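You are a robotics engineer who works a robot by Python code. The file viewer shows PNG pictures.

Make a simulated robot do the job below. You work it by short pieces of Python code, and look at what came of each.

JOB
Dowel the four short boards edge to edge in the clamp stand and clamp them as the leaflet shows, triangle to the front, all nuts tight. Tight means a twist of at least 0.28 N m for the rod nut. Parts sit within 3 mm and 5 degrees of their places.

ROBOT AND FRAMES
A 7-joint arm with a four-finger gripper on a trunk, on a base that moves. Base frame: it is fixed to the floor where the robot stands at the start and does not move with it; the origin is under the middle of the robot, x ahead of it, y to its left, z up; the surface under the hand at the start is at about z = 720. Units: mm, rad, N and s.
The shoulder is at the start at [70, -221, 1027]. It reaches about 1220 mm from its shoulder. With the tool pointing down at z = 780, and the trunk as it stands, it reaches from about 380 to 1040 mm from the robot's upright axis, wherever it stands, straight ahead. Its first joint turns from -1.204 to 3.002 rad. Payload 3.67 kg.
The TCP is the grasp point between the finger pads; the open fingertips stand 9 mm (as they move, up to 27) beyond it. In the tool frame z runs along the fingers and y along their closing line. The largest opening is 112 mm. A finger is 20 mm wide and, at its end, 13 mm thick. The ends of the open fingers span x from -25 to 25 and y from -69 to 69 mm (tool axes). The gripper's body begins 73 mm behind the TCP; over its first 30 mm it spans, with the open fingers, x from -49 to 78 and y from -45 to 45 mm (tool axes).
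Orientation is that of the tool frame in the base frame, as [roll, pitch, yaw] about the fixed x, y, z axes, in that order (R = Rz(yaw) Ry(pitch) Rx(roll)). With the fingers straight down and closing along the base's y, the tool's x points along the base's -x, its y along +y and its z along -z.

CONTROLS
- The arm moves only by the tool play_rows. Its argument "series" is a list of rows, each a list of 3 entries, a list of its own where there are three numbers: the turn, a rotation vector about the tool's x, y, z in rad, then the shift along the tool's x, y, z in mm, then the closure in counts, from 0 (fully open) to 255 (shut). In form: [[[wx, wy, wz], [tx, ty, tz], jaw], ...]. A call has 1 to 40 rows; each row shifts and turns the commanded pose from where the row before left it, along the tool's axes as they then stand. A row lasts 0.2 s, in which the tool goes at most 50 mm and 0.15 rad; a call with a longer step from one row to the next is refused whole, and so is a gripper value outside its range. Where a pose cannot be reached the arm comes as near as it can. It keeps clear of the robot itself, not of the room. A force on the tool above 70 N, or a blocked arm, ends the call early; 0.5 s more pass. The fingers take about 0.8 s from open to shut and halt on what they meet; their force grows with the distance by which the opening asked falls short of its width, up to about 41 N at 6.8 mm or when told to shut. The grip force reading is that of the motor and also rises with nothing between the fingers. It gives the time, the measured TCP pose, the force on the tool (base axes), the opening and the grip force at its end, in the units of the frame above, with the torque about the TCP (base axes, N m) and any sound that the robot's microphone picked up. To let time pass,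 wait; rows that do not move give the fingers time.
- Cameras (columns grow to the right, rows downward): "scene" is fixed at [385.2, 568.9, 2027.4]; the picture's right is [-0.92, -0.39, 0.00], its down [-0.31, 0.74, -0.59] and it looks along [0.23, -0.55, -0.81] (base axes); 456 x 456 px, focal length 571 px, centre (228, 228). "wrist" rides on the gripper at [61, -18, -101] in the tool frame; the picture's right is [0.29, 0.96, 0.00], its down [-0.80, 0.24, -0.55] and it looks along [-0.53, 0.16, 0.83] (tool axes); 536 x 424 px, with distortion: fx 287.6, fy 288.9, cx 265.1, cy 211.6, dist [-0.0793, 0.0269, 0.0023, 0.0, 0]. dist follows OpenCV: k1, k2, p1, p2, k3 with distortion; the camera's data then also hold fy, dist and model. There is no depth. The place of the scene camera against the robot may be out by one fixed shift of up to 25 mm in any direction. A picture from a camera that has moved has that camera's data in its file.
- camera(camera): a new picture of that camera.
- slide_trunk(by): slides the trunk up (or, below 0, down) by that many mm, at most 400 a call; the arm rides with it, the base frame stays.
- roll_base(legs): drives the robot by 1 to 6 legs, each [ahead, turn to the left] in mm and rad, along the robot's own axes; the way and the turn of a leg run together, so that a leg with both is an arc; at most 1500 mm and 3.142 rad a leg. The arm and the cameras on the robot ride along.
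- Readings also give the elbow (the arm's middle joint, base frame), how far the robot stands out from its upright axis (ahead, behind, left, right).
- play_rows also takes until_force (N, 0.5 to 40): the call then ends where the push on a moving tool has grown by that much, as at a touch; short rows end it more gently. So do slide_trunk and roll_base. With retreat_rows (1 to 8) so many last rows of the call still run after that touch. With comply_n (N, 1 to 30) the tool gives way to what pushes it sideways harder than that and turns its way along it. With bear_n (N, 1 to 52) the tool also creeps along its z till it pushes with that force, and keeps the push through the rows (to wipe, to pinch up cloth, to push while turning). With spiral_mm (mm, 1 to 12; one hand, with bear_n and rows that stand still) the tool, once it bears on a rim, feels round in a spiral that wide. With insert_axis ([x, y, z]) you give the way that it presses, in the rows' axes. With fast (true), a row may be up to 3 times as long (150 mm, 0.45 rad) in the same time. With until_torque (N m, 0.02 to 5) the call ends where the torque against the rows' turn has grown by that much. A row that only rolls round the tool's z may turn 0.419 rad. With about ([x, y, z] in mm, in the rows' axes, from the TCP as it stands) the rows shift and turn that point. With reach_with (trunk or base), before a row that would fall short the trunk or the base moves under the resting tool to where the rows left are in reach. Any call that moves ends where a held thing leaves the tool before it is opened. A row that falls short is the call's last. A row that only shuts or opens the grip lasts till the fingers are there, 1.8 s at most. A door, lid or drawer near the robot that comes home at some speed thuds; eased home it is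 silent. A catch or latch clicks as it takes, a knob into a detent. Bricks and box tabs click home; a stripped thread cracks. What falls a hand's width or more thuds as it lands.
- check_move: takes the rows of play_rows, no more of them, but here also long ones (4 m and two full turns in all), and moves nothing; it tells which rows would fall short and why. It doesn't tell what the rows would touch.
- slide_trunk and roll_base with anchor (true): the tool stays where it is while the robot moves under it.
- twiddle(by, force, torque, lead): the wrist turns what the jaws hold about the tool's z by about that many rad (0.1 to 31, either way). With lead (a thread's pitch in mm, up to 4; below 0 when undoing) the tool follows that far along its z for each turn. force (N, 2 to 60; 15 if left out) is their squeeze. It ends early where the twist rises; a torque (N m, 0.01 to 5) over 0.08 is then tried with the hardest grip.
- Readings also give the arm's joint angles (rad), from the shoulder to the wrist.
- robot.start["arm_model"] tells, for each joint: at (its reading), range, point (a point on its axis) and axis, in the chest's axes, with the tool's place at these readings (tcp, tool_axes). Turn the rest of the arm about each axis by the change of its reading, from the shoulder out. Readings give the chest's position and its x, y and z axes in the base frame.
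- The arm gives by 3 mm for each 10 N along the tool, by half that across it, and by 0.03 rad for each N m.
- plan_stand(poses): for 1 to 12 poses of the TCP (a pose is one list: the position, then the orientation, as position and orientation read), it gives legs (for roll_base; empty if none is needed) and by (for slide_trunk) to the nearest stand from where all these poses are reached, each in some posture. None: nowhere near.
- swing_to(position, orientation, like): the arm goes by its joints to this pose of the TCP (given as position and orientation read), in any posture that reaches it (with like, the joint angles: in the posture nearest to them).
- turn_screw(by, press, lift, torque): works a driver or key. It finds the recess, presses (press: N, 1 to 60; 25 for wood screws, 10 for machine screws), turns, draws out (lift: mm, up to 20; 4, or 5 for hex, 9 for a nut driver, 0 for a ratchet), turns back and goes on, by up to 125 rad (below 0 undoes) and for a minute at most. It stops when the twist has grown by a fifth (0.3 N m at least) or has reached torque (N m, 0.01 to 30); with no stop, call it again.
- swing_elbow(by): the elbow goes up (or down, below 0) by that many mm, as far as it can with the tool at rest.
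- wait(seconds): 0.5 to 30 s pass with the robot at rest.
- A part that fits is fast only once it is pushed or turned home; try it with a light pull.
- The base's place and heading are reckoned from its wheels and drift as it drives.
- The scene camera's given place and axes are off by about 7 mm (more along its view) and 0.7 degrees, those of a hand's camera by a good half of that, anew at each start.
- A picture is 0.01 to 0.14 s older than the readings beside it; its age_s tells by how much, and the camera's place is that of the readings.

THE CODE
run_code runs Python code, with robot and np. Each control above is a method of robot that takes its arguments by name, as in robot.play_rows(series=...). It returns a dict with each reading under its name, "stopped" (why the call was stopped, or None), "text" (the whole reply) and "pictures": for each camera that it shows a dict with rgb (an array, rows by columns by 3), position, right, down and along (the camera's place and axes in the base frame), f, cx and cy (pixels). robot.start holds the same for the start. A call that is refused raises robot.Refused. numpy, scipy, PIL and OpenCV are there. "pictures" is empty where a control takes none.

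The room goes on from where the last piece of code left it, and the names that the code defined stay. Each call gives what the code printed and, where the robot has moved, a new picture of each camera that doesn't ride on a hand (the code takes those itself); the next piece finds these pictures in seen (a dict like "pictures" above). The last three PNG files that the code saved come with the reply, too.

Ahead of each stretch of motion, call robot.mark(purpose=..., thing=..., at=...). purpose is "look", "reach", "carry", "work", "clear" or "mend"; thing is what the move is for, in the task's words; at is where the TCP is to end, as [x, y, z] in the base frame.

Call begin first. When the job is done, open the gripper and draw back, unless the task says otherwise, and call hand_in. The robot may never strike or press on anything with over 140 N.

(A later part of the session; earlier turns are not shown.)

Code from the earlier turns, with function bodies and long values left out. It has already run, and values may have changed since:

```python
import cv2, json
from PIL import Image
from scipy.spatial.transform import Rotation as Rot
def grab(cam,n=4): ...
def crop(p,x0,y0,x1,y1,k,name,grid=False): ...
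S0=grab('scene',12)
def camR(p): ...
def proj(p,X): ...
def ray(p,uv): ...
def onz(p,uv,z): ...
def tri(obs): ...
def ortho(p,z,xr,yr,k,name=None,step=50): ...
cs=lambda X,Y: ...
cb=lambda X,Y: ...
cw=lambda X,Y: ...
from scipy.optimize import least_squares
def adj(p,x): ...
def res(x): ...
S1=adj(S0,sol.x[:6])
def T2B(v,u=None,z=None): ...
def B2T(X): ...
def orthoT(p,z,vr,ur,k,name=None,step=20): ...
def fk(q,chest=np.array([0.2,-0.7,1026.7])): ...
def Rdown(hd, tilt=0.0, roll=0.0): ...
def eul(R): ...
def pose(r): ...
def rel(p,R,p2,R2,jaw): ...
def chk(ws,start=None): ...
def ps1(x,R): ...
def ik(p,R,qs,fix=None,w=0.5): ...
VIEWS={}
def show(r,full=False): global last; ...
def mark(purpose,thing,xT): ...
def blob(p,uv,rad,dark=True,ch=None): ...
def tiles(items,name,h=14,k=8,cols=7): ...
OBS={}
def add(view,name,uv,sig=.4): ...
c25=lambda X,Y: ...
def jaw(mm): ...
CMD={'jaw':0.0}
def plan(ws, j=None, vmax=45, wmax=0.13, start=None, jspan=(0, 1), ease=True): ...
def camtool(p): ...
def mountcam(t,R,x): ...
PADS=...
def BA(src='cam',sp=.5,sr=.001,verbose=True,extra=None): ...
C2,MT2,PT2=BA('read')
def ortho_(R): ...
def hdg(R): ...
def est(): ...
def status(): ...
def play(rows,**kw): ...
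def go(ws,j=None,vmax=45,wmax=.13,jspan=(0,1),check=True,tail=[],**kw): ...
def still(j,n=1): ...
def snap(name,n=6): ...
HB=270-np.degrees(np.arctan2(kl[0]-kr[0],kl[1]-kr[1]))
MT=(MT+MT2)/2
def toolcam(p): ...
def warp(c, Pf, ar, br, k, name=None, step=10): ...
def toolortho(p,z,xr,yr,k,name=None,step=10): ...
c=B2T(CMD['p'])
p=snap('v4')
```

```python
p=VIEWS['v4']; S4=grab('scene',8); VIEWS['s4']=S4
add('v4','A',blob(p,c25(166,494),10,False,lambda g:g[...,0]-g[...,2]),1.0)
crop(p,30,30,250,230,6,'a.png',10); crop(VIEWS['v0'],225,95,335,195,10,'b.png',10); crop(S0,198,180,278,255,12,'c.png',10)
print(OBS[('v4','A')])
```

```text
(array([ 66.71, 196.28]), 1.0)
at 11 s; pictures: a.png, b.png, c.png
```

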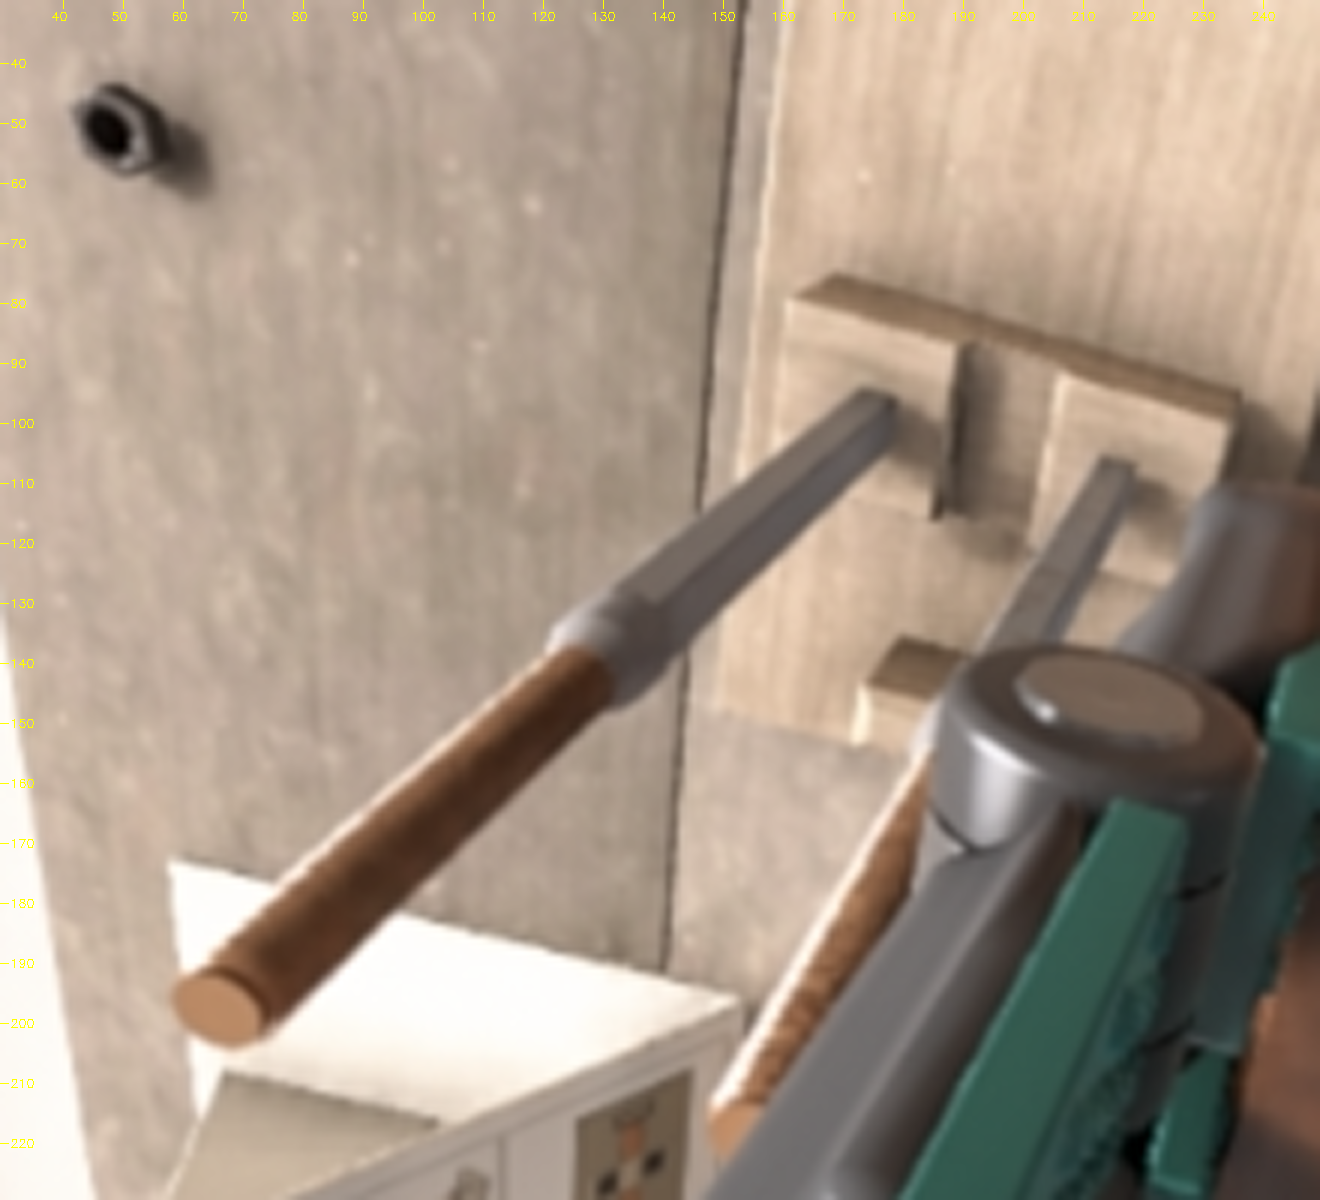

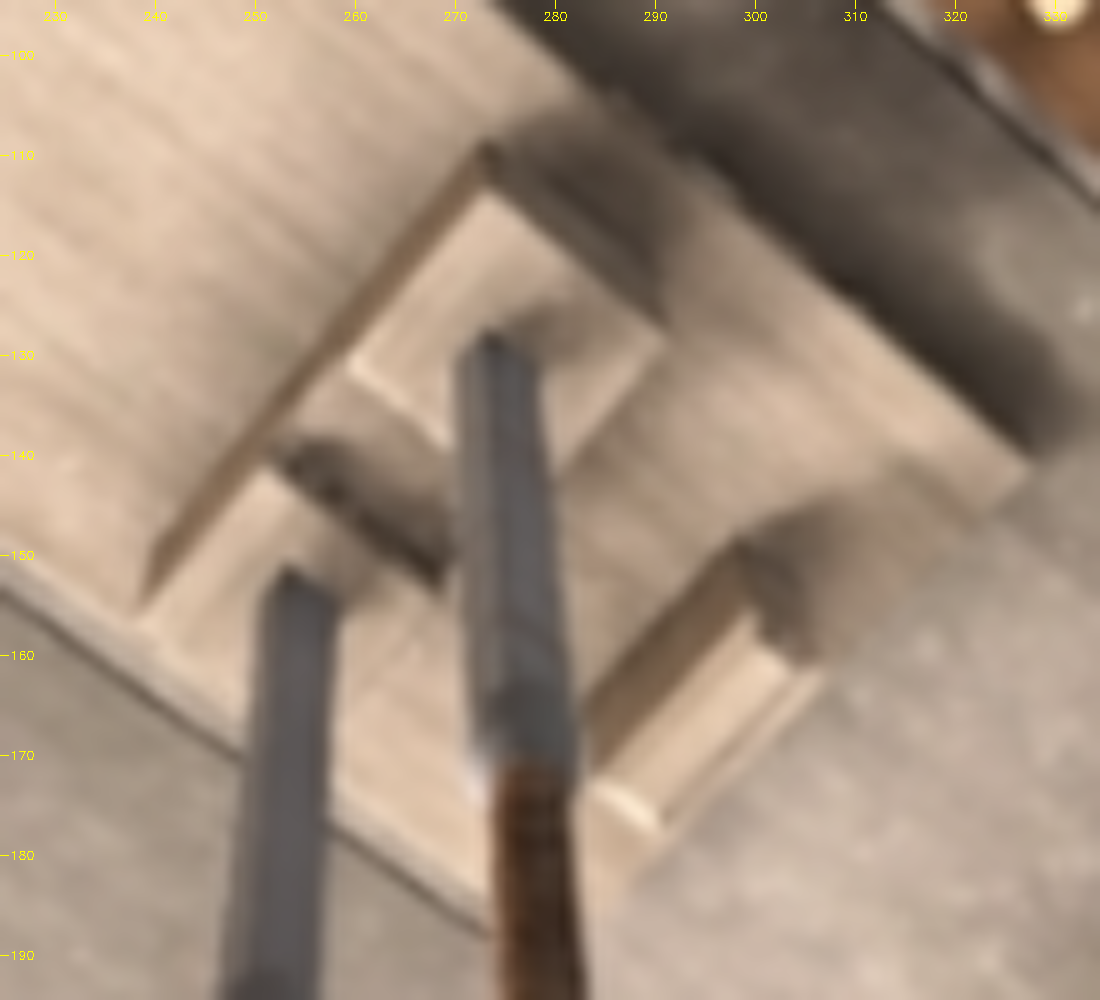

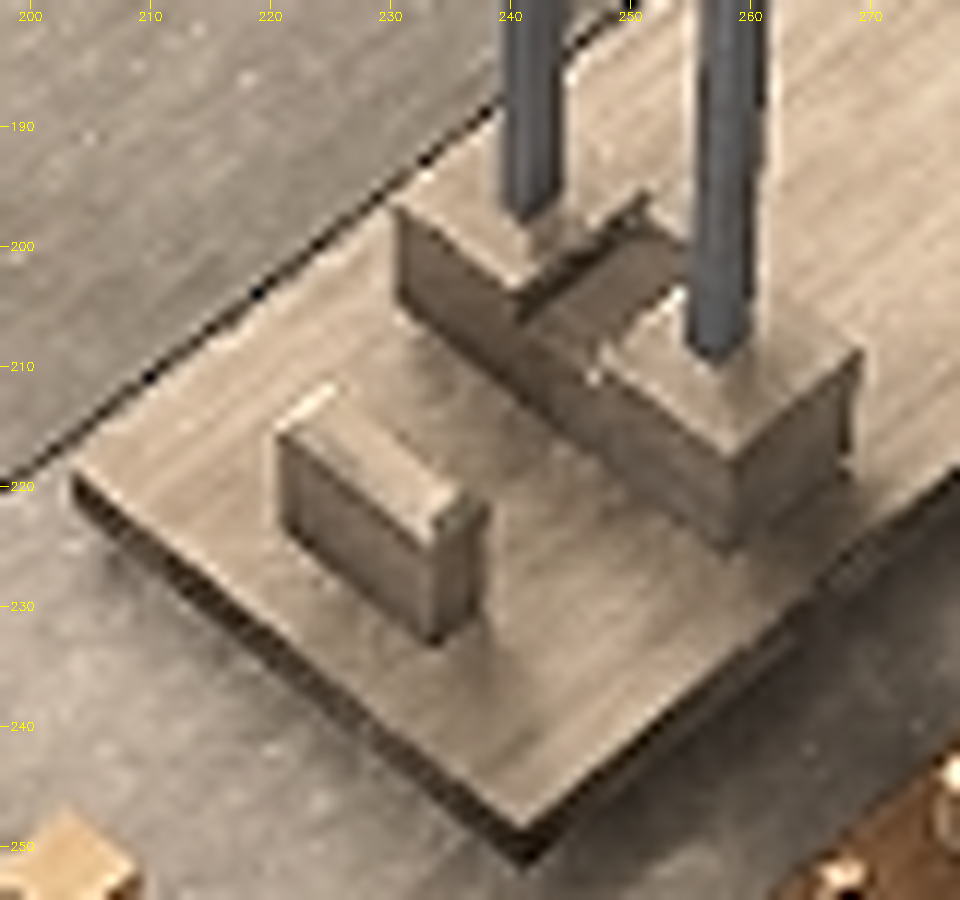

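```python
add('v4','A',(65.8,197.6),.5); add('v4','n1',(48.6,50.9),1.0)
for n,d in {'cfr':{'v4':(160.7,79.0),'v0':(237.8,156.8)},'cnr':{'v4':(234.3,100.3),'v0':(273,113.5),'s0':(268.5,208.3)},'cnl':{'v0':(291,128.3),'s0':(258.5,217.5)},
 'nf':{'v4':(188.3,86.8),'v0':(251,141.5)},'nn':{'v4':(206,92),'v0':(259.3,130.8)},'bnr':{'v4':(236.3,94.7),'v0':(273.3,108.3),'s0':(268,218.5)},'bfr':{'v4':(168.8,75),'v0':(239.7,149)},'pnl':{'v0':(327.7,141),'s0':(241,248.2)}}.items():
    for v,uv in d.items(): add(v,n,uv,.6)
import inspect
def BA(src='cam',sp=.5,sr=.001,verbose=True,extra=None):
    wv=[v for v in VIEWS if 'R' in VIEWS[v] and any(k[0]==v for k in OBS)]
    names=sorted({n for v,n in OBS if sum(1 for a,b in OBS if b==n)>1})
    def bs(v):
        p=VIEWS[v]; o={'cam':camtool(p),'read':(p['tcp'],p['R']),'cmd':p['cmd']}; l=[o[s] for s in src.split('+')]
        return np.mean([a[0] for a in l],0),ortho_(np.mean([a[1] for a in l],0))
    base={v:bs(v) for v in wv}
    X0=[]
    for n in names: X0+=list(tri([((S1 if v[0]=='s' else VIEWS[v]),uv) for (v,m),(uv,s) in OBS.items() if m==n])[0])
    x0=np.r_[np.zeros(12),[0,0,9,25,0],np.zeros(6*len(wv)),X0]; o=17+6*len(wv)
    def cams(x):
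        C={v:adj(S0,x[:6]*[1,1,1,.001,.001,.001]) for v in VIEWS if v[0]=='s'}; m=x[6:12]*[1,1,1,.001,.001,.001]
        for i,v in enumerate(wv):
            d=x[17+6*i:23+6*i]; C[v]=mountcam(base[v][0]+d[:3],Rot.from_rotvec(d[3:]*.001).as_matrix()@base[v][1],m)
        return C,m
    byv={v:[(names.index(n),uv,s) for (a,n),(uv,s) in OBS.items() if a==v and n in names] for v in VIEWS}
    byv={v:(np.array([a[0] for a in l]),np.array([a[1] for a in l]),np.array([a[2] for a in l])) for v,l in byv.items() if l}
    def f(x,det=False):
        C,m=cams(x); X=x[o:].reshape(-1,3); r=[]; D={}
        for v,(ii,uv,s) in byv.items():
            e=proj(C[v],X[ii])-uv; r+=list((e/s[:,None]).ravel())
            if det: D[v]={names[i]:np.round(a,1).tolist() for i,a in zip(ii,e) if np.abs(a).max()>.45}
        c0=mountcam(np.zeros(3),np.eye(3),m)
        e=proj(c0,[[a[0]+x[16]*np.sign(a[0])*(1 if abs(a[0])>10 else -1),a[1]*((56.1,28.05)[g]+x[12+g]),x[14+g]] for g,a,uv in PADS])-np.array([a[2] for a in PADS]); r+=list(e.ravel()/.8)
        r+=[x[12]/1,x[13]/1,(x[14]-9)/.7,x[16]/.5]
        r+=list(x[:3]/14)+list(x[3:6]/8)+list(x[6:9]/2.5)+list(x[9:12]/5)
        r+=list((x[17:o].reshape(-1,6)/([sp]*3+[sr*1000]*3)).ravel())
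        P=dict(zip(names,X))
        for grp in (['lR','lL','kR','kL','rR','rL'],['A','B','C','D'],['d1','d2','d3','d4','d5','d6'],['cfr','cnr','cnl','nf','nn'],['bnr','bfr','pnl'],['n1','n2','n3'],['w1','w3','w4']):
            z=np.array([P[g][2] for g in grp if g in P]); r+=list((z-z.mean())/.3)
        if extra: r+=extra(P)
        return (D,C,m,P) if det else np.array(r)
    s=least_squares(f,x0,loss='soft_l1',f_scale=2); D,C,m,P=f(s.x,True)
    print(src,'cost',round(s.cost,1),'scene',s.x[:6],'mount',s.x[6:12],'pads',s.x[12:17])
    for i,v in enumerate(wv): print('  ',v,s.x[17+6*i:23+6*i])
    if verbose: print(D); print('; '.join(f'{n} {B2T(P[n]).round(1)}' for n in P))
    for v in C: C[v]['rgb']=VIEWS[v]['rgb']
    return C,m,P
for s_ in('cam','read','cmd'): C,m_,PT=BA(s_)
```

```text
cam cost 18.8 scene [ 6.95 -5.81 -9.89  3.02 -8.7  -5.03] mount [-1.15 -0.37 -0.43  1.18 -6.49  4.11] pads [-0.02  0.02  9.02 25.04 -0.09]
   v1 [ 0.69 -0.63 -0.21 -0.73 -0.41 -0.88]
   v0 [ 0.23 -0.28  0.19 -0.39 -0.44  0.05]
   v2 [-0.36  0.48  0.1   0.18  0.04  0.68]
   v4 [-0.53  0.4  -0.08  0.33  0.76  0.13]
{'v1': {}, 'v0': {'d1': [0.6, 0.0]}, 's0': {'w3': [0.5, -0.0], 'w4': [-1.0, -0.1], 'bnr': [-0.1, -0.8], 'pnl': [-0.1, 0.7]}, 'v2': {}, 'v4': {'n1': [0.9, -0.3]}}
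A [  36.7  129.5 1057.1]; B [ -23.6  130.1 1057.2]; C [  34.9 -130.3 1057.1]; D [ -24.7 -129.9 1057.1]; bfr [ 62.5 108.7 732.7]; bnr [-46.9 109.8 732.6]; cfr [ 62.7 108.2 773.6]; cnl [-47.  152.2 773.6]; cnr [-46.8 108.7 773.6]; d1 [-136.8  250.6  759. ]; d2 [-136.8  211.5  759.1]; d3 [-136.8  170.   759.1]; d4 [-137.   130.4  759.1]; d5 [-137.1   90.5  759.1]; d6 [-137.6   51.1  759.1]; kL [-165.4  697.   785.3]; kR [-166.4  461.3  785.3]; lL [-25.5 591.1 785.3]; lR [-26.8 358.7 785.3]; n1 [253.4 124.8 720.5]; n2 [262.3  15.5 720.5]; n3 [208.6   6.  720.5]; nf [ 21.9 108.7 773.5]; nn [ -4.6 108.6 773.5]; pnl [-66.3 240.  732.7]; rL [-235.9  627.4  785.3]; rR [-236.8  431.6  785.3]; w1 [148.4  22.3 716.3]; w3 [ 151.1 -247.3  716.3]; w4 [  84.3 -337.5  716.3]
read cost 16.5 scene [  6.39  -7.16 -11.98   2.01  -7.39  -3.99] mount [-1.1  -0.75 -0.82 -0.23 -5.45  2.14] pads [ 0.19  0.13  9.04 25.14 -0.06]
   v1 [-0.51 -0.32  0.15 -0.06  0.32  0.32]
   v0 [-0.03 -0.15  0.14 -0.2   0.14 -0.32]
   v2 [ 0.48  0.06 -0.28 -0.09 -0.29  0.27]
   v4 [ 0.04  0.44  0.    0.4  -0.1   0.07]
{'v1': {}, 'v0': {'d1': [0.9, 0.2]}, 's0': {'w3': [0.5, -0.0], 'w4': [-1.1, -0.1], 'cnr': [0.5, 0.2], 'bnr': [0.1, -0.8], 'pnl': [-0.1, 0.6]}, 'v2': {}, 'v4': {'n1': [0.8, -0.4]}}
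A [  34.7  129.5 1058.4]; B [ -25.4  130.  1058.4]; C [  33.3 -129.7 1058.4]; D [ -26.2 -129.4 1058.4]; bfr [ 59.5 108.5 735.3]; bnr [-49.5 109.3 735.2]; cfr [ 59.8 107.9 776.2]; cnl [-49.2 151.8 776.2]; cnr [-49.3 108.2 776.2]; d1 [-139.   250.4  761.4]; d2 [-138.8  210.9  761.4]; d3 [-138.7  169.5  761.4]; d4 [-138.8  130.   761.4]; d5 [-138.9   90.2  761.4]; d6 [-139.3   50.9  761.4]; kL [-168.1  694.9  787.5]; kR [-168.6  460.1  787.5]; lL [-28.6 589.5 787.4]; lR [-29.4 357.9 787.4]; n1 [249.8 125.1 723.2]; n2 [259.   16.1 723.2]; n3 [205.5   6.5 723.2]; nf [ 19.1 108.3 776.1]; nn [ -7.4 108.2 776.1]; pnl [-68.6 239.3 735.3]; rL [-238.1  625.4  787.5]; rR [-238.7  430.4  787.5]; w1 [145.4  22.7 719.4]; w3 [ 148.5 -245.8  719.4]; w4 [  82.2 -335.7  719.4]
cmd cost 17.7 scene [  6.8   -6.24 -10.53   2.54  -7.73  -5.47] mount [-1.27 -0.44 -0.88  1.07 -3.85  4.26] pads [ 0.14  0.12  9.05 25.2  -0.06]
   v1 [-0.16 -0.79 -0.48 -1.29  0.41 -0.38]
   v0 [ 0.01 -0.15  0.06 -0.38 -0.26 -0.33]
   v2 [ 0.06  0.59  0.39  0.48 -0.2   0.63]
   v4 [0.08 0.28 0.02 0.52 0.13 0.04]
{'v1': {}, 'v0': {'d1': [0.6, 0.2]}, 's0': {'w3': [0.5, -0.1], 'w4': [-0.9, -0.1], 'cnr': [0.5, 0.2], 'bnr': [0.1, -0.7], 'pnl': [-0.0, 0.7]}, 'v2': {}, 'v4': {'n1': [1.2, -0.1]}}
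A [  33.9  129.1 1058.4]; B [ -25.5  129.5 1058.5]; C [  32.9 -130.2 1058.5]; D [ -26.5 -129.8 1058.5]; bfr [ 60.2 107.5 733.6]; bnr [-49.2 108.7 733.6]; cfr [ 60.3 107.  774.8]; cnl [-49.  151.3 774.8]; cnr [-49.1 107.6 774.8]; d1 [-138.4  249.7  760. ]; d2 [-138.6  210.6  760.1]; d3 [-138.6  169.2  760. ]; d4 [-138.8  129.6  760.1]; d5 [-139.    89.7  760.1]; d6 [-139.5   50.3  760. ]; kL [-166.9  695.4  785.8]; kR [-167.9  460.2  785.8]; lL [-27.2 589.8 785.8]; lR [-28.6 357.6 785.8]; n1 [251.5 123.5 721.1]; n2 [260.1  14.5 721.1]; n3 [206.5   5.  721.1]; nf [ 19.5 107.5 774.7]; nn [ -7.  107.5 774.7]; pnl [-68.2 238.9 733.6]; rL [-237.2  625.8  785.8]; rR [-238.3  430.5  785.8]; w1 [146.2  21.3 717. ]; w3 [ 149.  -248.3  717. ]; w4 [  82.3 -338.6  717. ]
at 11 s; pictures: none, as the robot has not moved
```

```python
C,MT,PT=BA('read+cmd')
def Tortho(c,z,vr,ur,k,name=None,step=10): return warp(c,lambda a,b:T2B(np.stack([a,-b,np.full(a.size,z)],1)),vr,(-ur[1],-ur[0]),k,name,step)
def Tfront(c,v,zr,ur,k,name=None,step=10): return warp(c,lambda a,b:T2B(np.stack([np.full(a.size,v),-b,a],1)),zr,(-ur[1],-ur[0]),k,name,step)
a=Tfront(C['s4'],-95.4,(1050,1140),(-160,280),3.5,None,20); b=Tfront(C['s0'],-179,(720,800),(310,750),3.5,None,20); c=Tfront(C['s0'],-39,(720,800),(310,750),3.5,None,20)
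Image.fromarray(np.vstack([a,b,c])).save('a.png')
Tortho(C['s0'],786.6,(-260,-5),(310,750),3.5,'b.png',20);
```

```text
read+cmd cost 15.2 scene [  6.64  -6.74 -11.3    2.27  -7.53  -4.74] mount [-1.19 -0.59 -0.85  0.41 -4.59  3.2 ] pads [ 0.16  0.13  9.05 25.17 -0.06]
   v1 [-0.33 -0.55 -0.16 -0.63  0.38 -0.03]
   v0 [-0.   -0.15  0.1  -0.29 -0.07 -0.34]
   v2 [ 0.26  0.32  0.06  0.2  -0.25  0.45]
   v4 [0.06 0.36 0.01 0.47 0.01 0.06]
{'v1': {}, 'v0': {'d1': [0.7, 0.2]}, 's0': {'w3': [0.5, -0.0], 'w4': [-1.0, -0.1], 'cnr': [0.5, 0.2], 'bnr': [0.1, -0.7], 'pnl': [-0.1, 0.6]}, 'v2': {}, 'v4': {'n1': [1.0, -0.3]}}
A [  34.3  129.3 1058.4]; B [ -25.5  129.7 1058.5]; C [  33.1 -130.  1058.4]; D [ -26.4 -129.6 1058.4]; bfr [ 59.9 108.  734.4]; bnr [-49.4 109.  734.4]; cfr [ 60.  107.4 775.5]; cnl [-49.1 151.6 775.5]; cnr [-49.2 107.9 775.5]; d1 [-138.7  250.1  760.7]; d2 [-138.7  210.7  760.8]; d3 [-138.7  169.3  760.7]; d4 [-138.8  129.8  760.7]; d5 [-139.    89.9  760.7]; d6 [-139.4   50.6  760.7]; kL [-167.5  695.1  786.7]; kR [-168.3  460.1  786.7]; lL [-27.9 589.6 786.6]; lR [-29.  357.7 786.6]; n1 [250.6 124.3 722.1]; n2 [259.5  15.3 722.1]; n3 [206.    5.7 722.1]; nf [ 19.3 107.9 775.4]; nn [ -7.2 107.8 775.4]; pnl [-68.4 239.1 734.5]; rL [-237.7  625.6  786.7]; rR [-238.5  430.4  786.7]; w1 [145.8  22.  718.2]; w3 [ 148.7 -247.   718.2]; w4 [  82.2 -337.2  718.2]
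at 11 s; pictures: a.png, b.png
```

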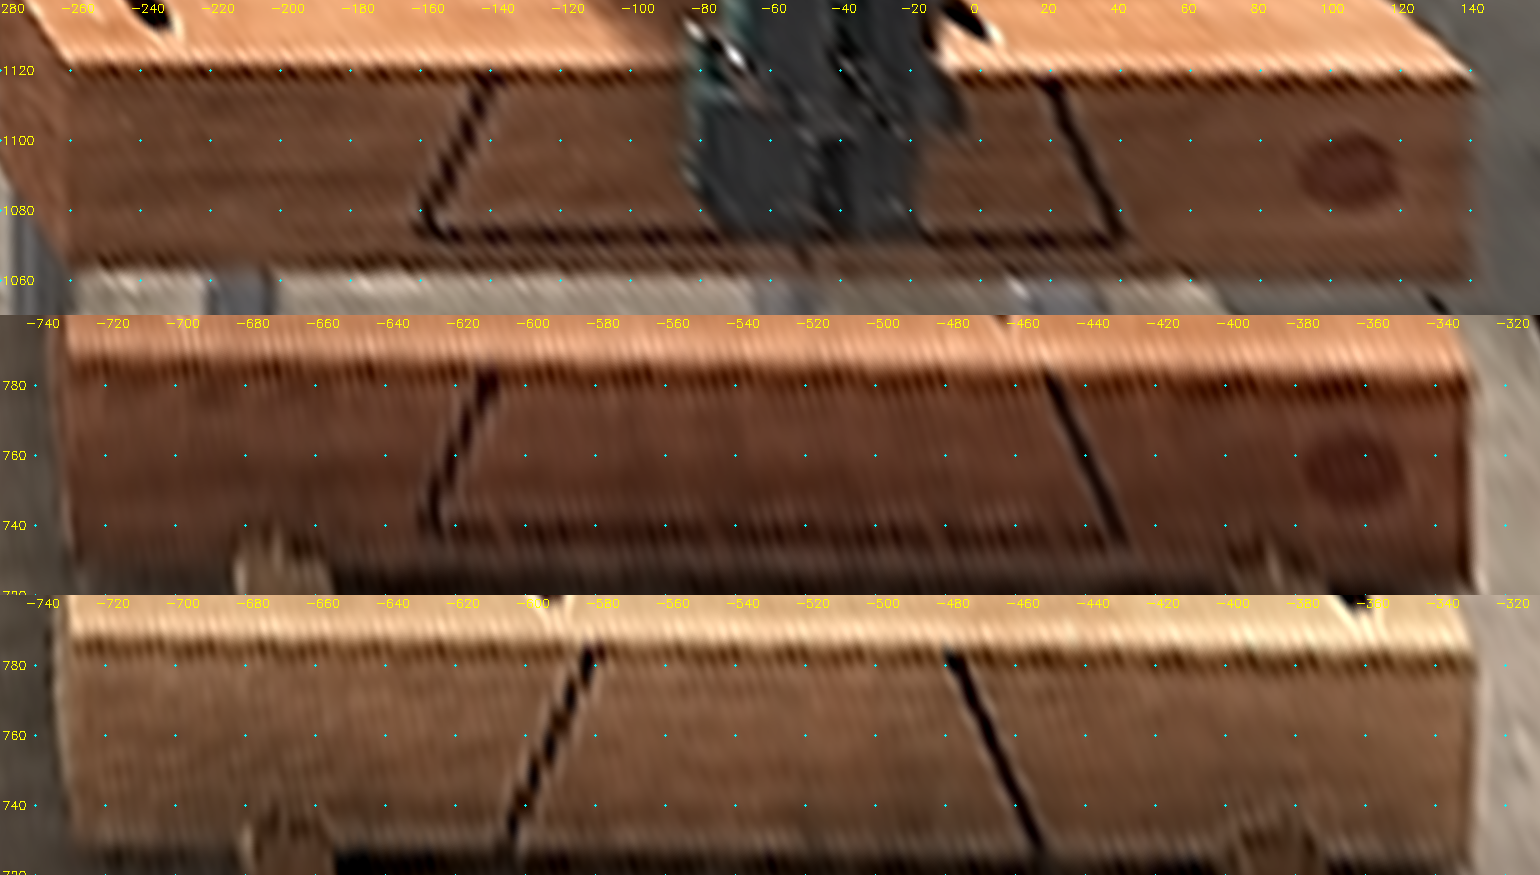

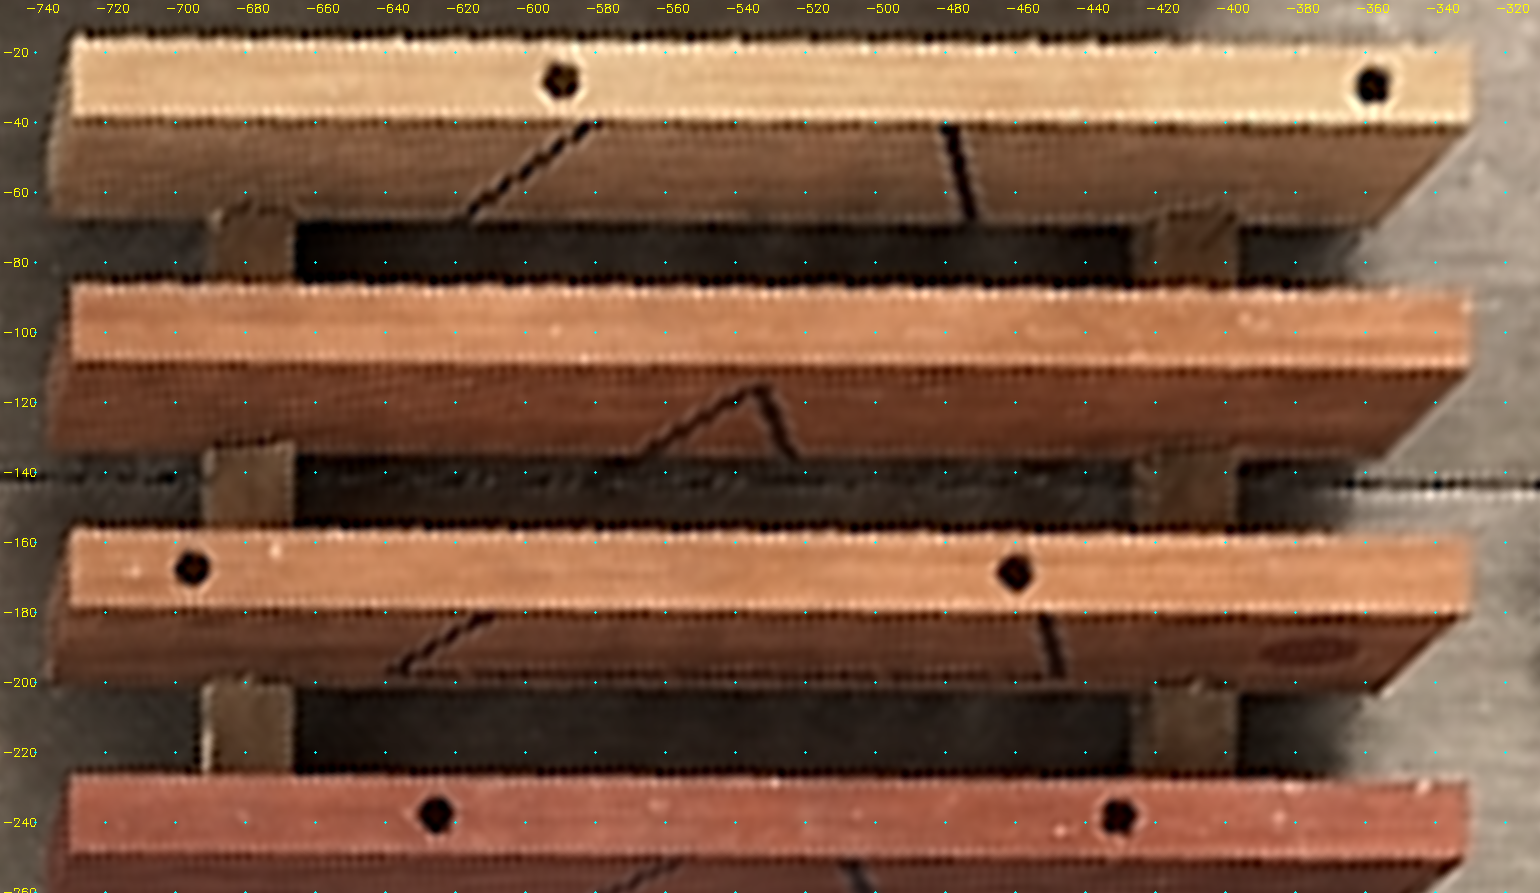

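```python
HB=269.75; RB=Rdown(HB)
go([((-65,45,1140),RB),((4.0,-.3,1140),RB)],vmax=40)
go([((4.0,-.3,850),RB)],vmax=45)
p=snap('v5'); crop(p,0,0,536,424,2.5,'w.png',20)
VIEWS['s5']=grab('scene',6); crop(VIEWS['s5'],190,110,370,270,7,'a.png',10)
```

```text
t 12.8 T [   4.65   -0.82 1138.6 ] hd 269.99 zT [-0.0026, 0.002, -1.0] F_T [-0.59 -0.13 -2.7 ] M_T [-0.013, 0.006, -0.02] open 21.9 gf 40.5 stop None
   q [2.862, 0.766, 0.271, 1.59, -0.803, -1.47, -0.977] chestz 1026.8 ["joints allow a turn about the tool's z of: [5.061, -2.269]"]
   cmd [   4.    -0.3 1140. ] 269.75 | cam,read,fk minus cmd: [[1.8, 0.9, -1.3], [0.6, -0.5, -1.4], [-0.6, 1.1, -0.6]] mrad [[3.0, 3.0, 1.5], [2.0, 2.6, 4.1], [-0.3, 0.2, 3.2]]
t 15.0 T [  3.36  -1.12 850.7 ] hd 269.99 zT [-0.0026, 0.002, -1.0] F_T [ 0.09  0.04 -3.1 ] M_T [0.009, 0.004, -0.04] open 21.9 gf 41.2 stop None
   q [2.604, 0.869, 0.175, 1.806, -1.021, -1.037, -0.846] chestz 1026.1 ["joints allow a turn about the tool's z of: [5.411, -2.269]"]
   cmd [  4.   -0.3 850. ] 269.75 | cam,read,fk minus cmd: [[1.7, 0.6, 0.1], [-0.6, -0.8, 0.7], [0.8, 0.1, 1.2]] mrad [[1.0, 2.2, 1.4], [2.0, 2.6, 4.1], [1.2, 0.9, 2.6]]
at 15 s; pictures: scene, w.png, a.png
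```

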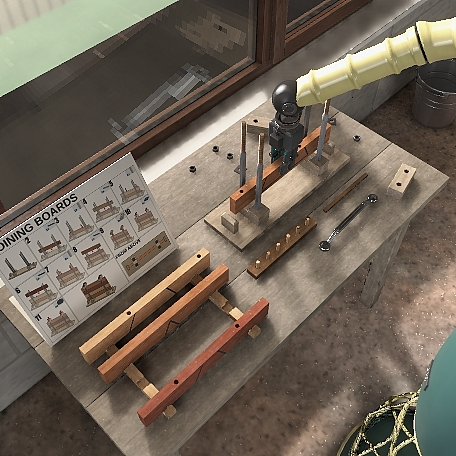

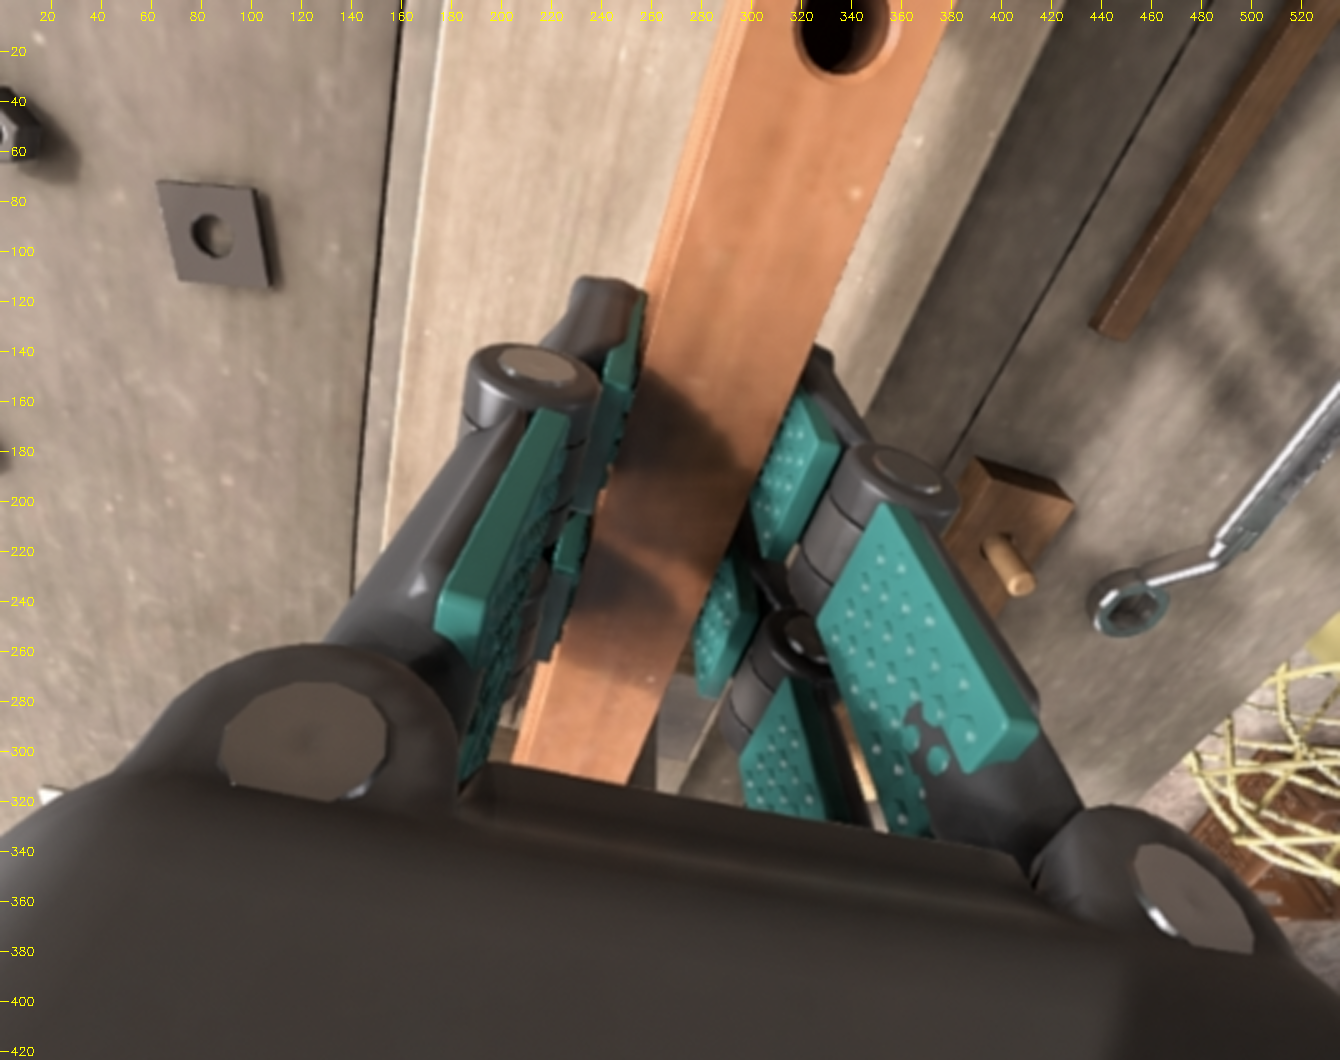

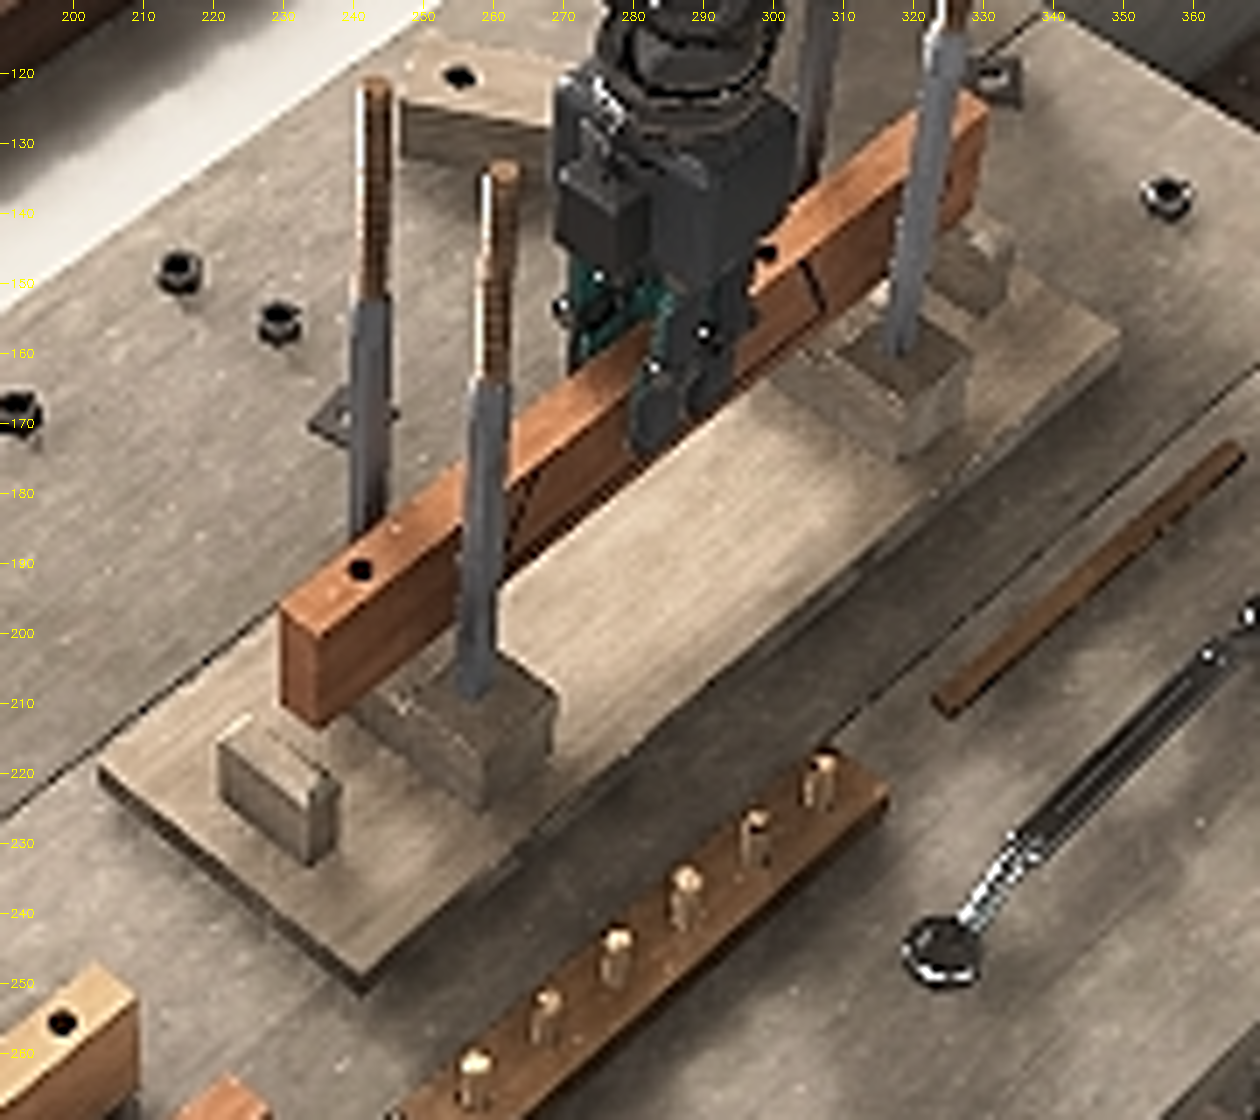

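```python
toolortho(p,115.8,(-80,90),(-180,200),4,'a.png')
add('v5','d6',c25(1019,584),.7); add('v5','w1',c25(212,235),.7)
add('s5','kL5',blob(VIEWS['s5'],(190+361/7-.5,110+570/7-.5),3.2),.3)
print(B2T(onz(C['s0'],OBS[('s5','kL5')][0],854.8)), B2T(onz(C['s0'],blob(VIEWS['s5'],(190+767/7-.5,110+252/7-.5),2.6),854.8)))
```

```text
[  4.28 165.28 854.8 ] [  2.93 -69.03 854.8 ]
at 15 s; pictures: a.png
```

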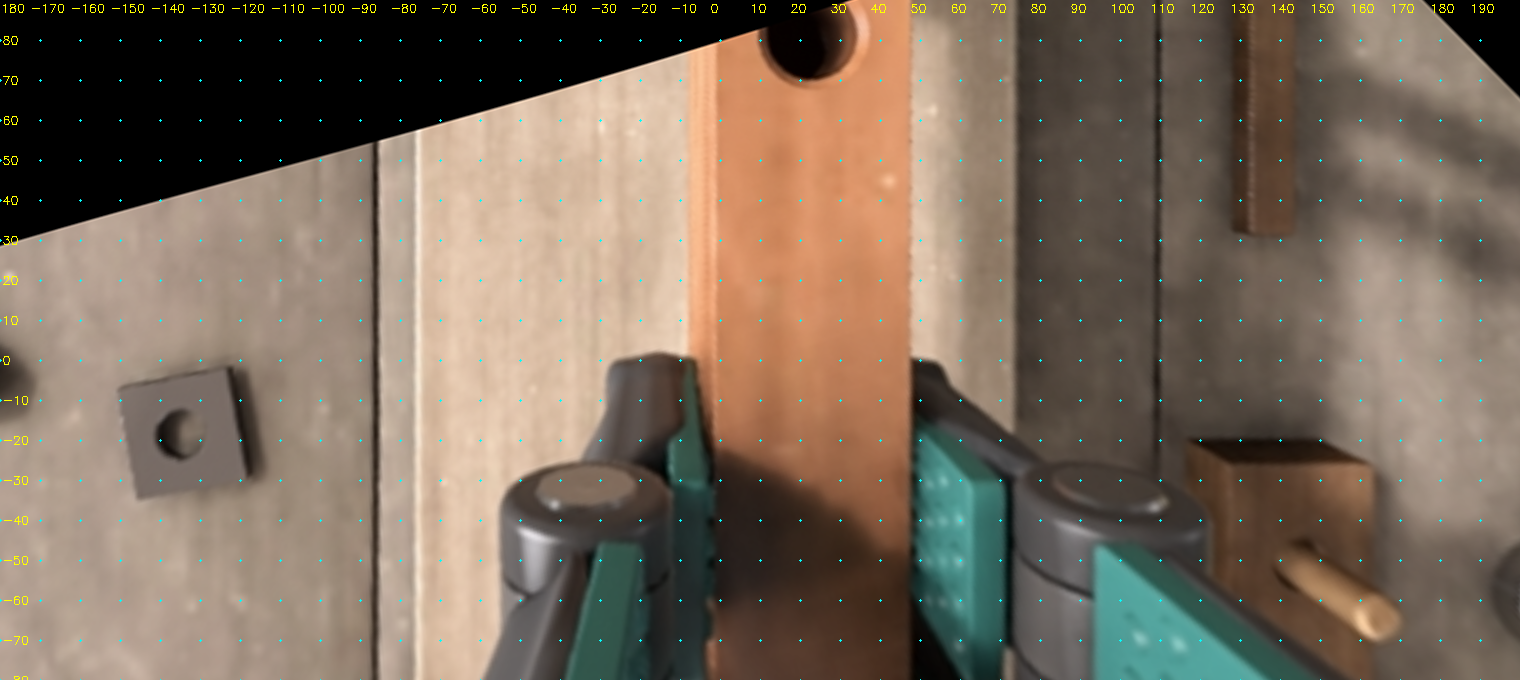

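```python
r=go([((5.1,-.7,838),RB),((5.1,-.7,812),RB)],vmax=6,until_force=12)
print(r['text'])
```

```text
t 17.3 T [  5.42   1.   821.7 ] hd 269.99 zT [-0.0026, 0.001, -1.0] F_T [-0.8  -0.97 -1.  ] M_T [0.16, 0.032, -0.29] open 21.9 gf 40.9 stop stopped in row 8: the force on the tool changed by as much as was asked; the commanded pose now lies on the row's line, as far along as the tool got
   q [2.559, 0.867, 0.173, 1.806, -1.038, -0.993, -0.836] chestz 1025.7 ["joints allow a turn about the tool's z of: [5.411, -2.269]", "stopped in row 8: the force on the tool changed by as much as was asked; the commanded pose now lies on the row's line, as far along as the tool got"]
   cmd [  5.1  -0.7 812. ] 269.75 | cam,read,fk minus cmd: [[1.3, 0.9, 9.8], [0.3, 1.7, 9.7], [1.1, 0.8, 10.9]] mrad [[1.0, 2.5, -0.6], [1.0, 2.6, 4.1], [0.0, 0.7, 1.4]]
time: 17.3
position: [685.9, -502.4, 821.7]
orientation: [3.139, 0.001, -1.955]
force: [-1.1, -0.6, -1.0]
moment: [0.16, -0.03, -0.29]
opening: 21.9
grip_force: 40.9
joint angles: [2.559, 0.867, 0.173, 1.806, -1.038, -0.993, -0.836]
elbow: [291.0, -615.7, 1292.3]
joints allow a turn about the tool's z of: [5.411, -2.269]
trunk travel left (down, up): [-475.0, 365.0]
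robot x, y, heading: [2.2, -2.1, 0.002]
stands out: [750.0, 280.0, 300.0, 709.0]
chest position: [0.7, -1.2, 1025.7]
chest axes: [[1.0, 0.0002, -0.0003], [-0.0002, 1.0, 0.0007], [0.0003, -0.0007, 1.0]]
stopped in row 8: the force on the tool changed by as much as was asked; the commanded pose now lies on the row's line, as far along as the tool got
at 17 s; pictures: scene
```

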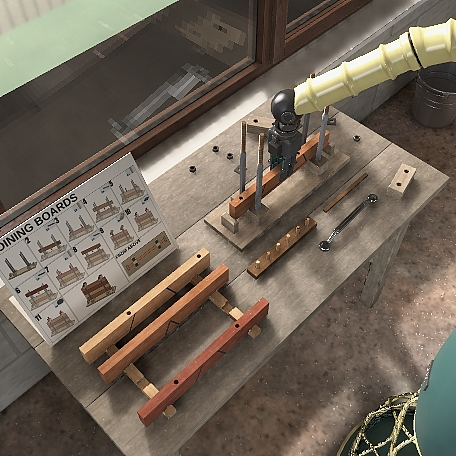

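```python
def setz(z): CMD['p']=np.r_[CMD['p'][:2],z]
setz(821.9)
r=play(still(255,3),bear_n=18); print(r['text'])
VIEWS['s6']=grab('scene',6); crop(VIEWS['s6'],190,110,370,270,7,'a.png',10)
p=snap('v6'); toolortho(p,-5,(-80,85),(-60,60),6,'b.png');
```

```text
t 18.0 T [  5.29   1.06 821.6 ] hd 269.99 zT [-0.0006, 0.001, -1.0] F_T [ 0.88 -2.99 14.1 ] M_T [-0.125, 0.068, -0.01] open 21.9 gf 40.7 stop None
   q [2.555, 0.866, 0.173, 1.805, -1.038, -0.99, -0.838] chestz 1027.5 ['mean force: [-0.61, -2.66, 9.47]', "joints allow a turn about the tool's z of: [5.411, -2.269]"]
   cmd [  5.1  -0.7 821.9] 269.75 | cam,read,fk minus cmd: [[1.1, 1.0, -0.1], [0.2, 1.8, -0.3], [-0.6, 1.3, 0.8]] mrad [[0.9, 0.4, -0.5], [1.0, 0.6, 4.1], [-0.3, 1.1, 3.3]]
time: 18.0
position: [685.8, -502.3, 821.6]
orientation: [3.141, 0.001, -1.955]
force: [-0.3, -3.1, 14.1]
mean force: [-0.61, -2.66, 9.47]
moment: [-0.09, 0.11, -0.01]
opening: 21.9
grip_force: 40.7
joint angles: [2.555, 0.866, 0.173, 1.805, -1.038, -0.99, -0.838]
elbow: [290.3, -614.5, 1291.8]
joints allow a turn about the tool's z of: [5.411, -2.269]
trunk travel left (down, up): [-475.0, 365.0]
robot x, y, heading: [2.2, -2.1, 0.002]
stands out: [750.0, 280.0, 300.0, 708.0]
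chest position: [-1.1, -0.1, 1027.5]
chest axes: [[1.0, -0.0003, 0.0007], [0.0003, 1.0, 0.0002], [-0.0007, -0.0002, 1.0]]
at 18 s; pictures: scene, a.png, b.png
```

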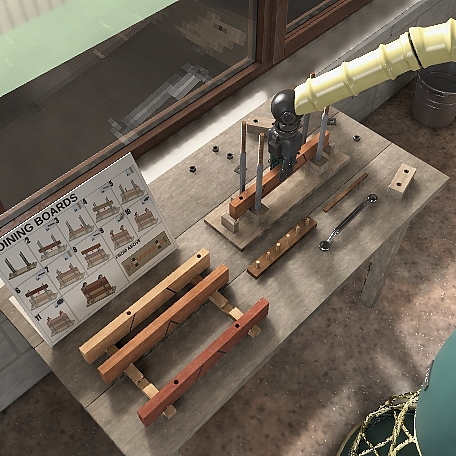

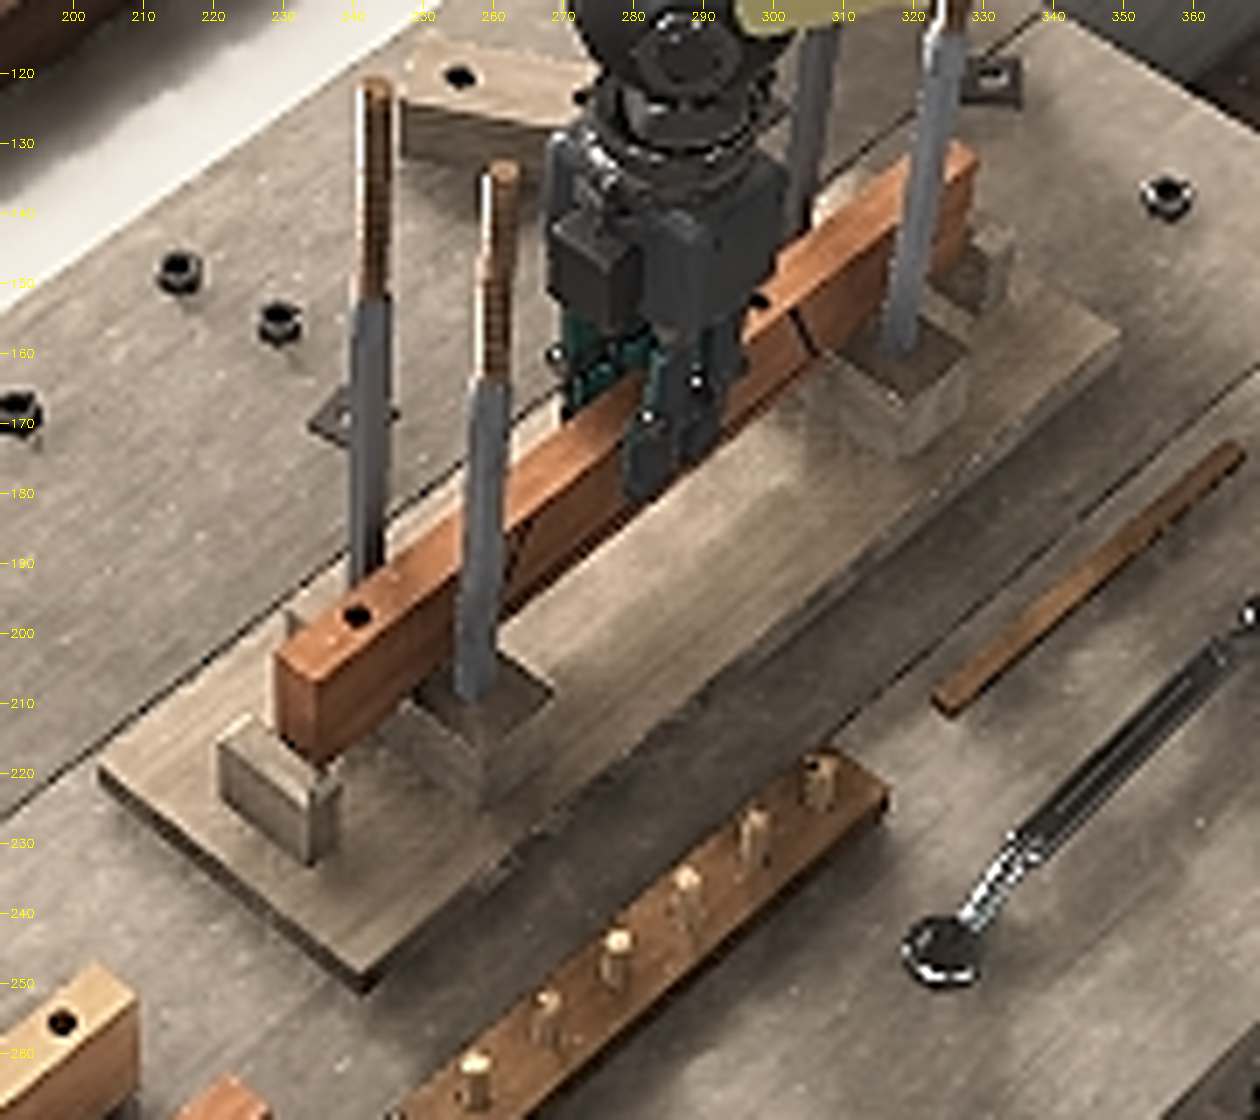

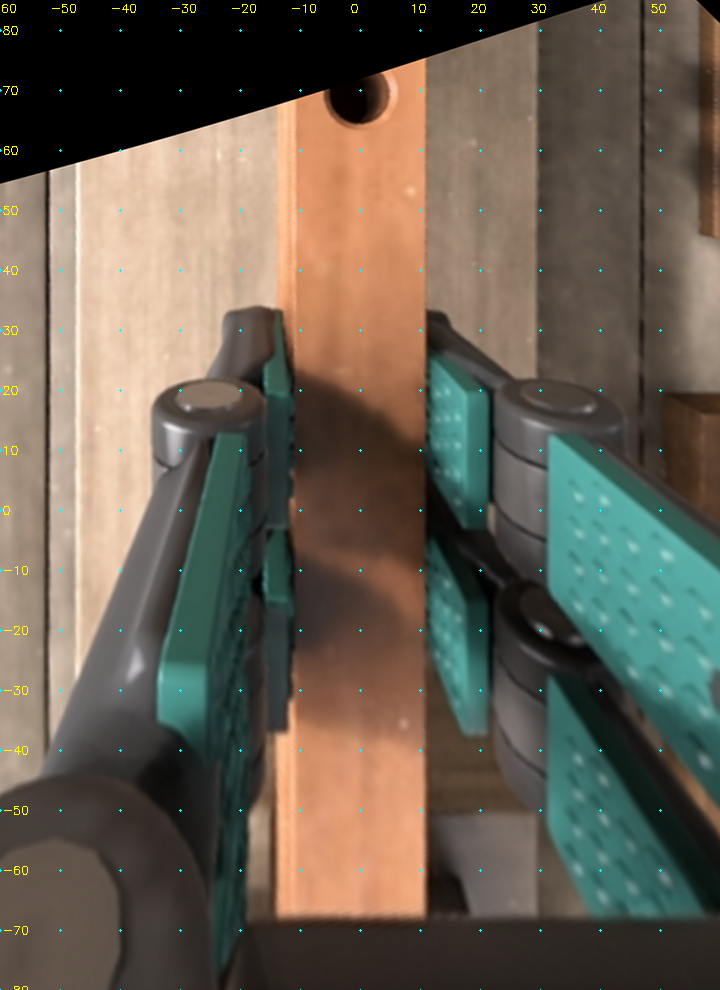

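```python
def box(x,y,z):
    P=np.array([[a,b,c] for a in x for b in y for c in z],float); E=[(i,j) for i in range(8) for j in range(i) if bin(i^j).count('1')==1]; return P,E
def overlay(c,win,k,objs):
    x0,y0,x1,y1=win; im=cv2.resize(c['rgb'][y0:y1,x0:x1],None,fx=k,fy=k,interpolation=cv2.INTER_CUBIC)
    for P,E,col in objs:
        uv=((proj(c,P)-[x0,y0]+.5)*k).round().astype(int)
        for i,j in E: cv2.line(im,tuple(map(int,uv[i])),tuple(map(int,uv[j])),col,1,cv2.LINE_AA)
    return im
def circ(z,r,c=(0,0)): 
    t=np.linspace(0,2*np.pi,25)[:-1]; return np.stack([c[0]+r*np.cos(t),c[1]+r*np.sin(t),np.full(24,z)],1),[(i,(i+1)%24) for i in range(24)]
def gm(t,R):
    L=[box((-30,30),(-45,45),(-73,-150)),box((-49,-30),(-20,20),(-90,-130)),box((52,92),(-45,8),(-95,-135)),circ(-165,42),circ(-221,52)]
    return [(P@R.T+t,E,col) for (P,E),col in zip(L,[(0,255,0),(255,255,0),(255,0,0),(0,255,255),(0,255,255)])]
a=overlay(C['s0'],(280,0,380,120),7,gm(*pose(robot.start)))
c6=dict(C['s0'],rgb=VIEWS['s4']['rgb']); b=overlay(c6,(265,0,365,120),7,gm(*VIEWS['v4']['cmd']))
Image.fromarray(np.hstack([a,b])).save('a.png')
```

```text
at 18 s; pictures: a.png
```

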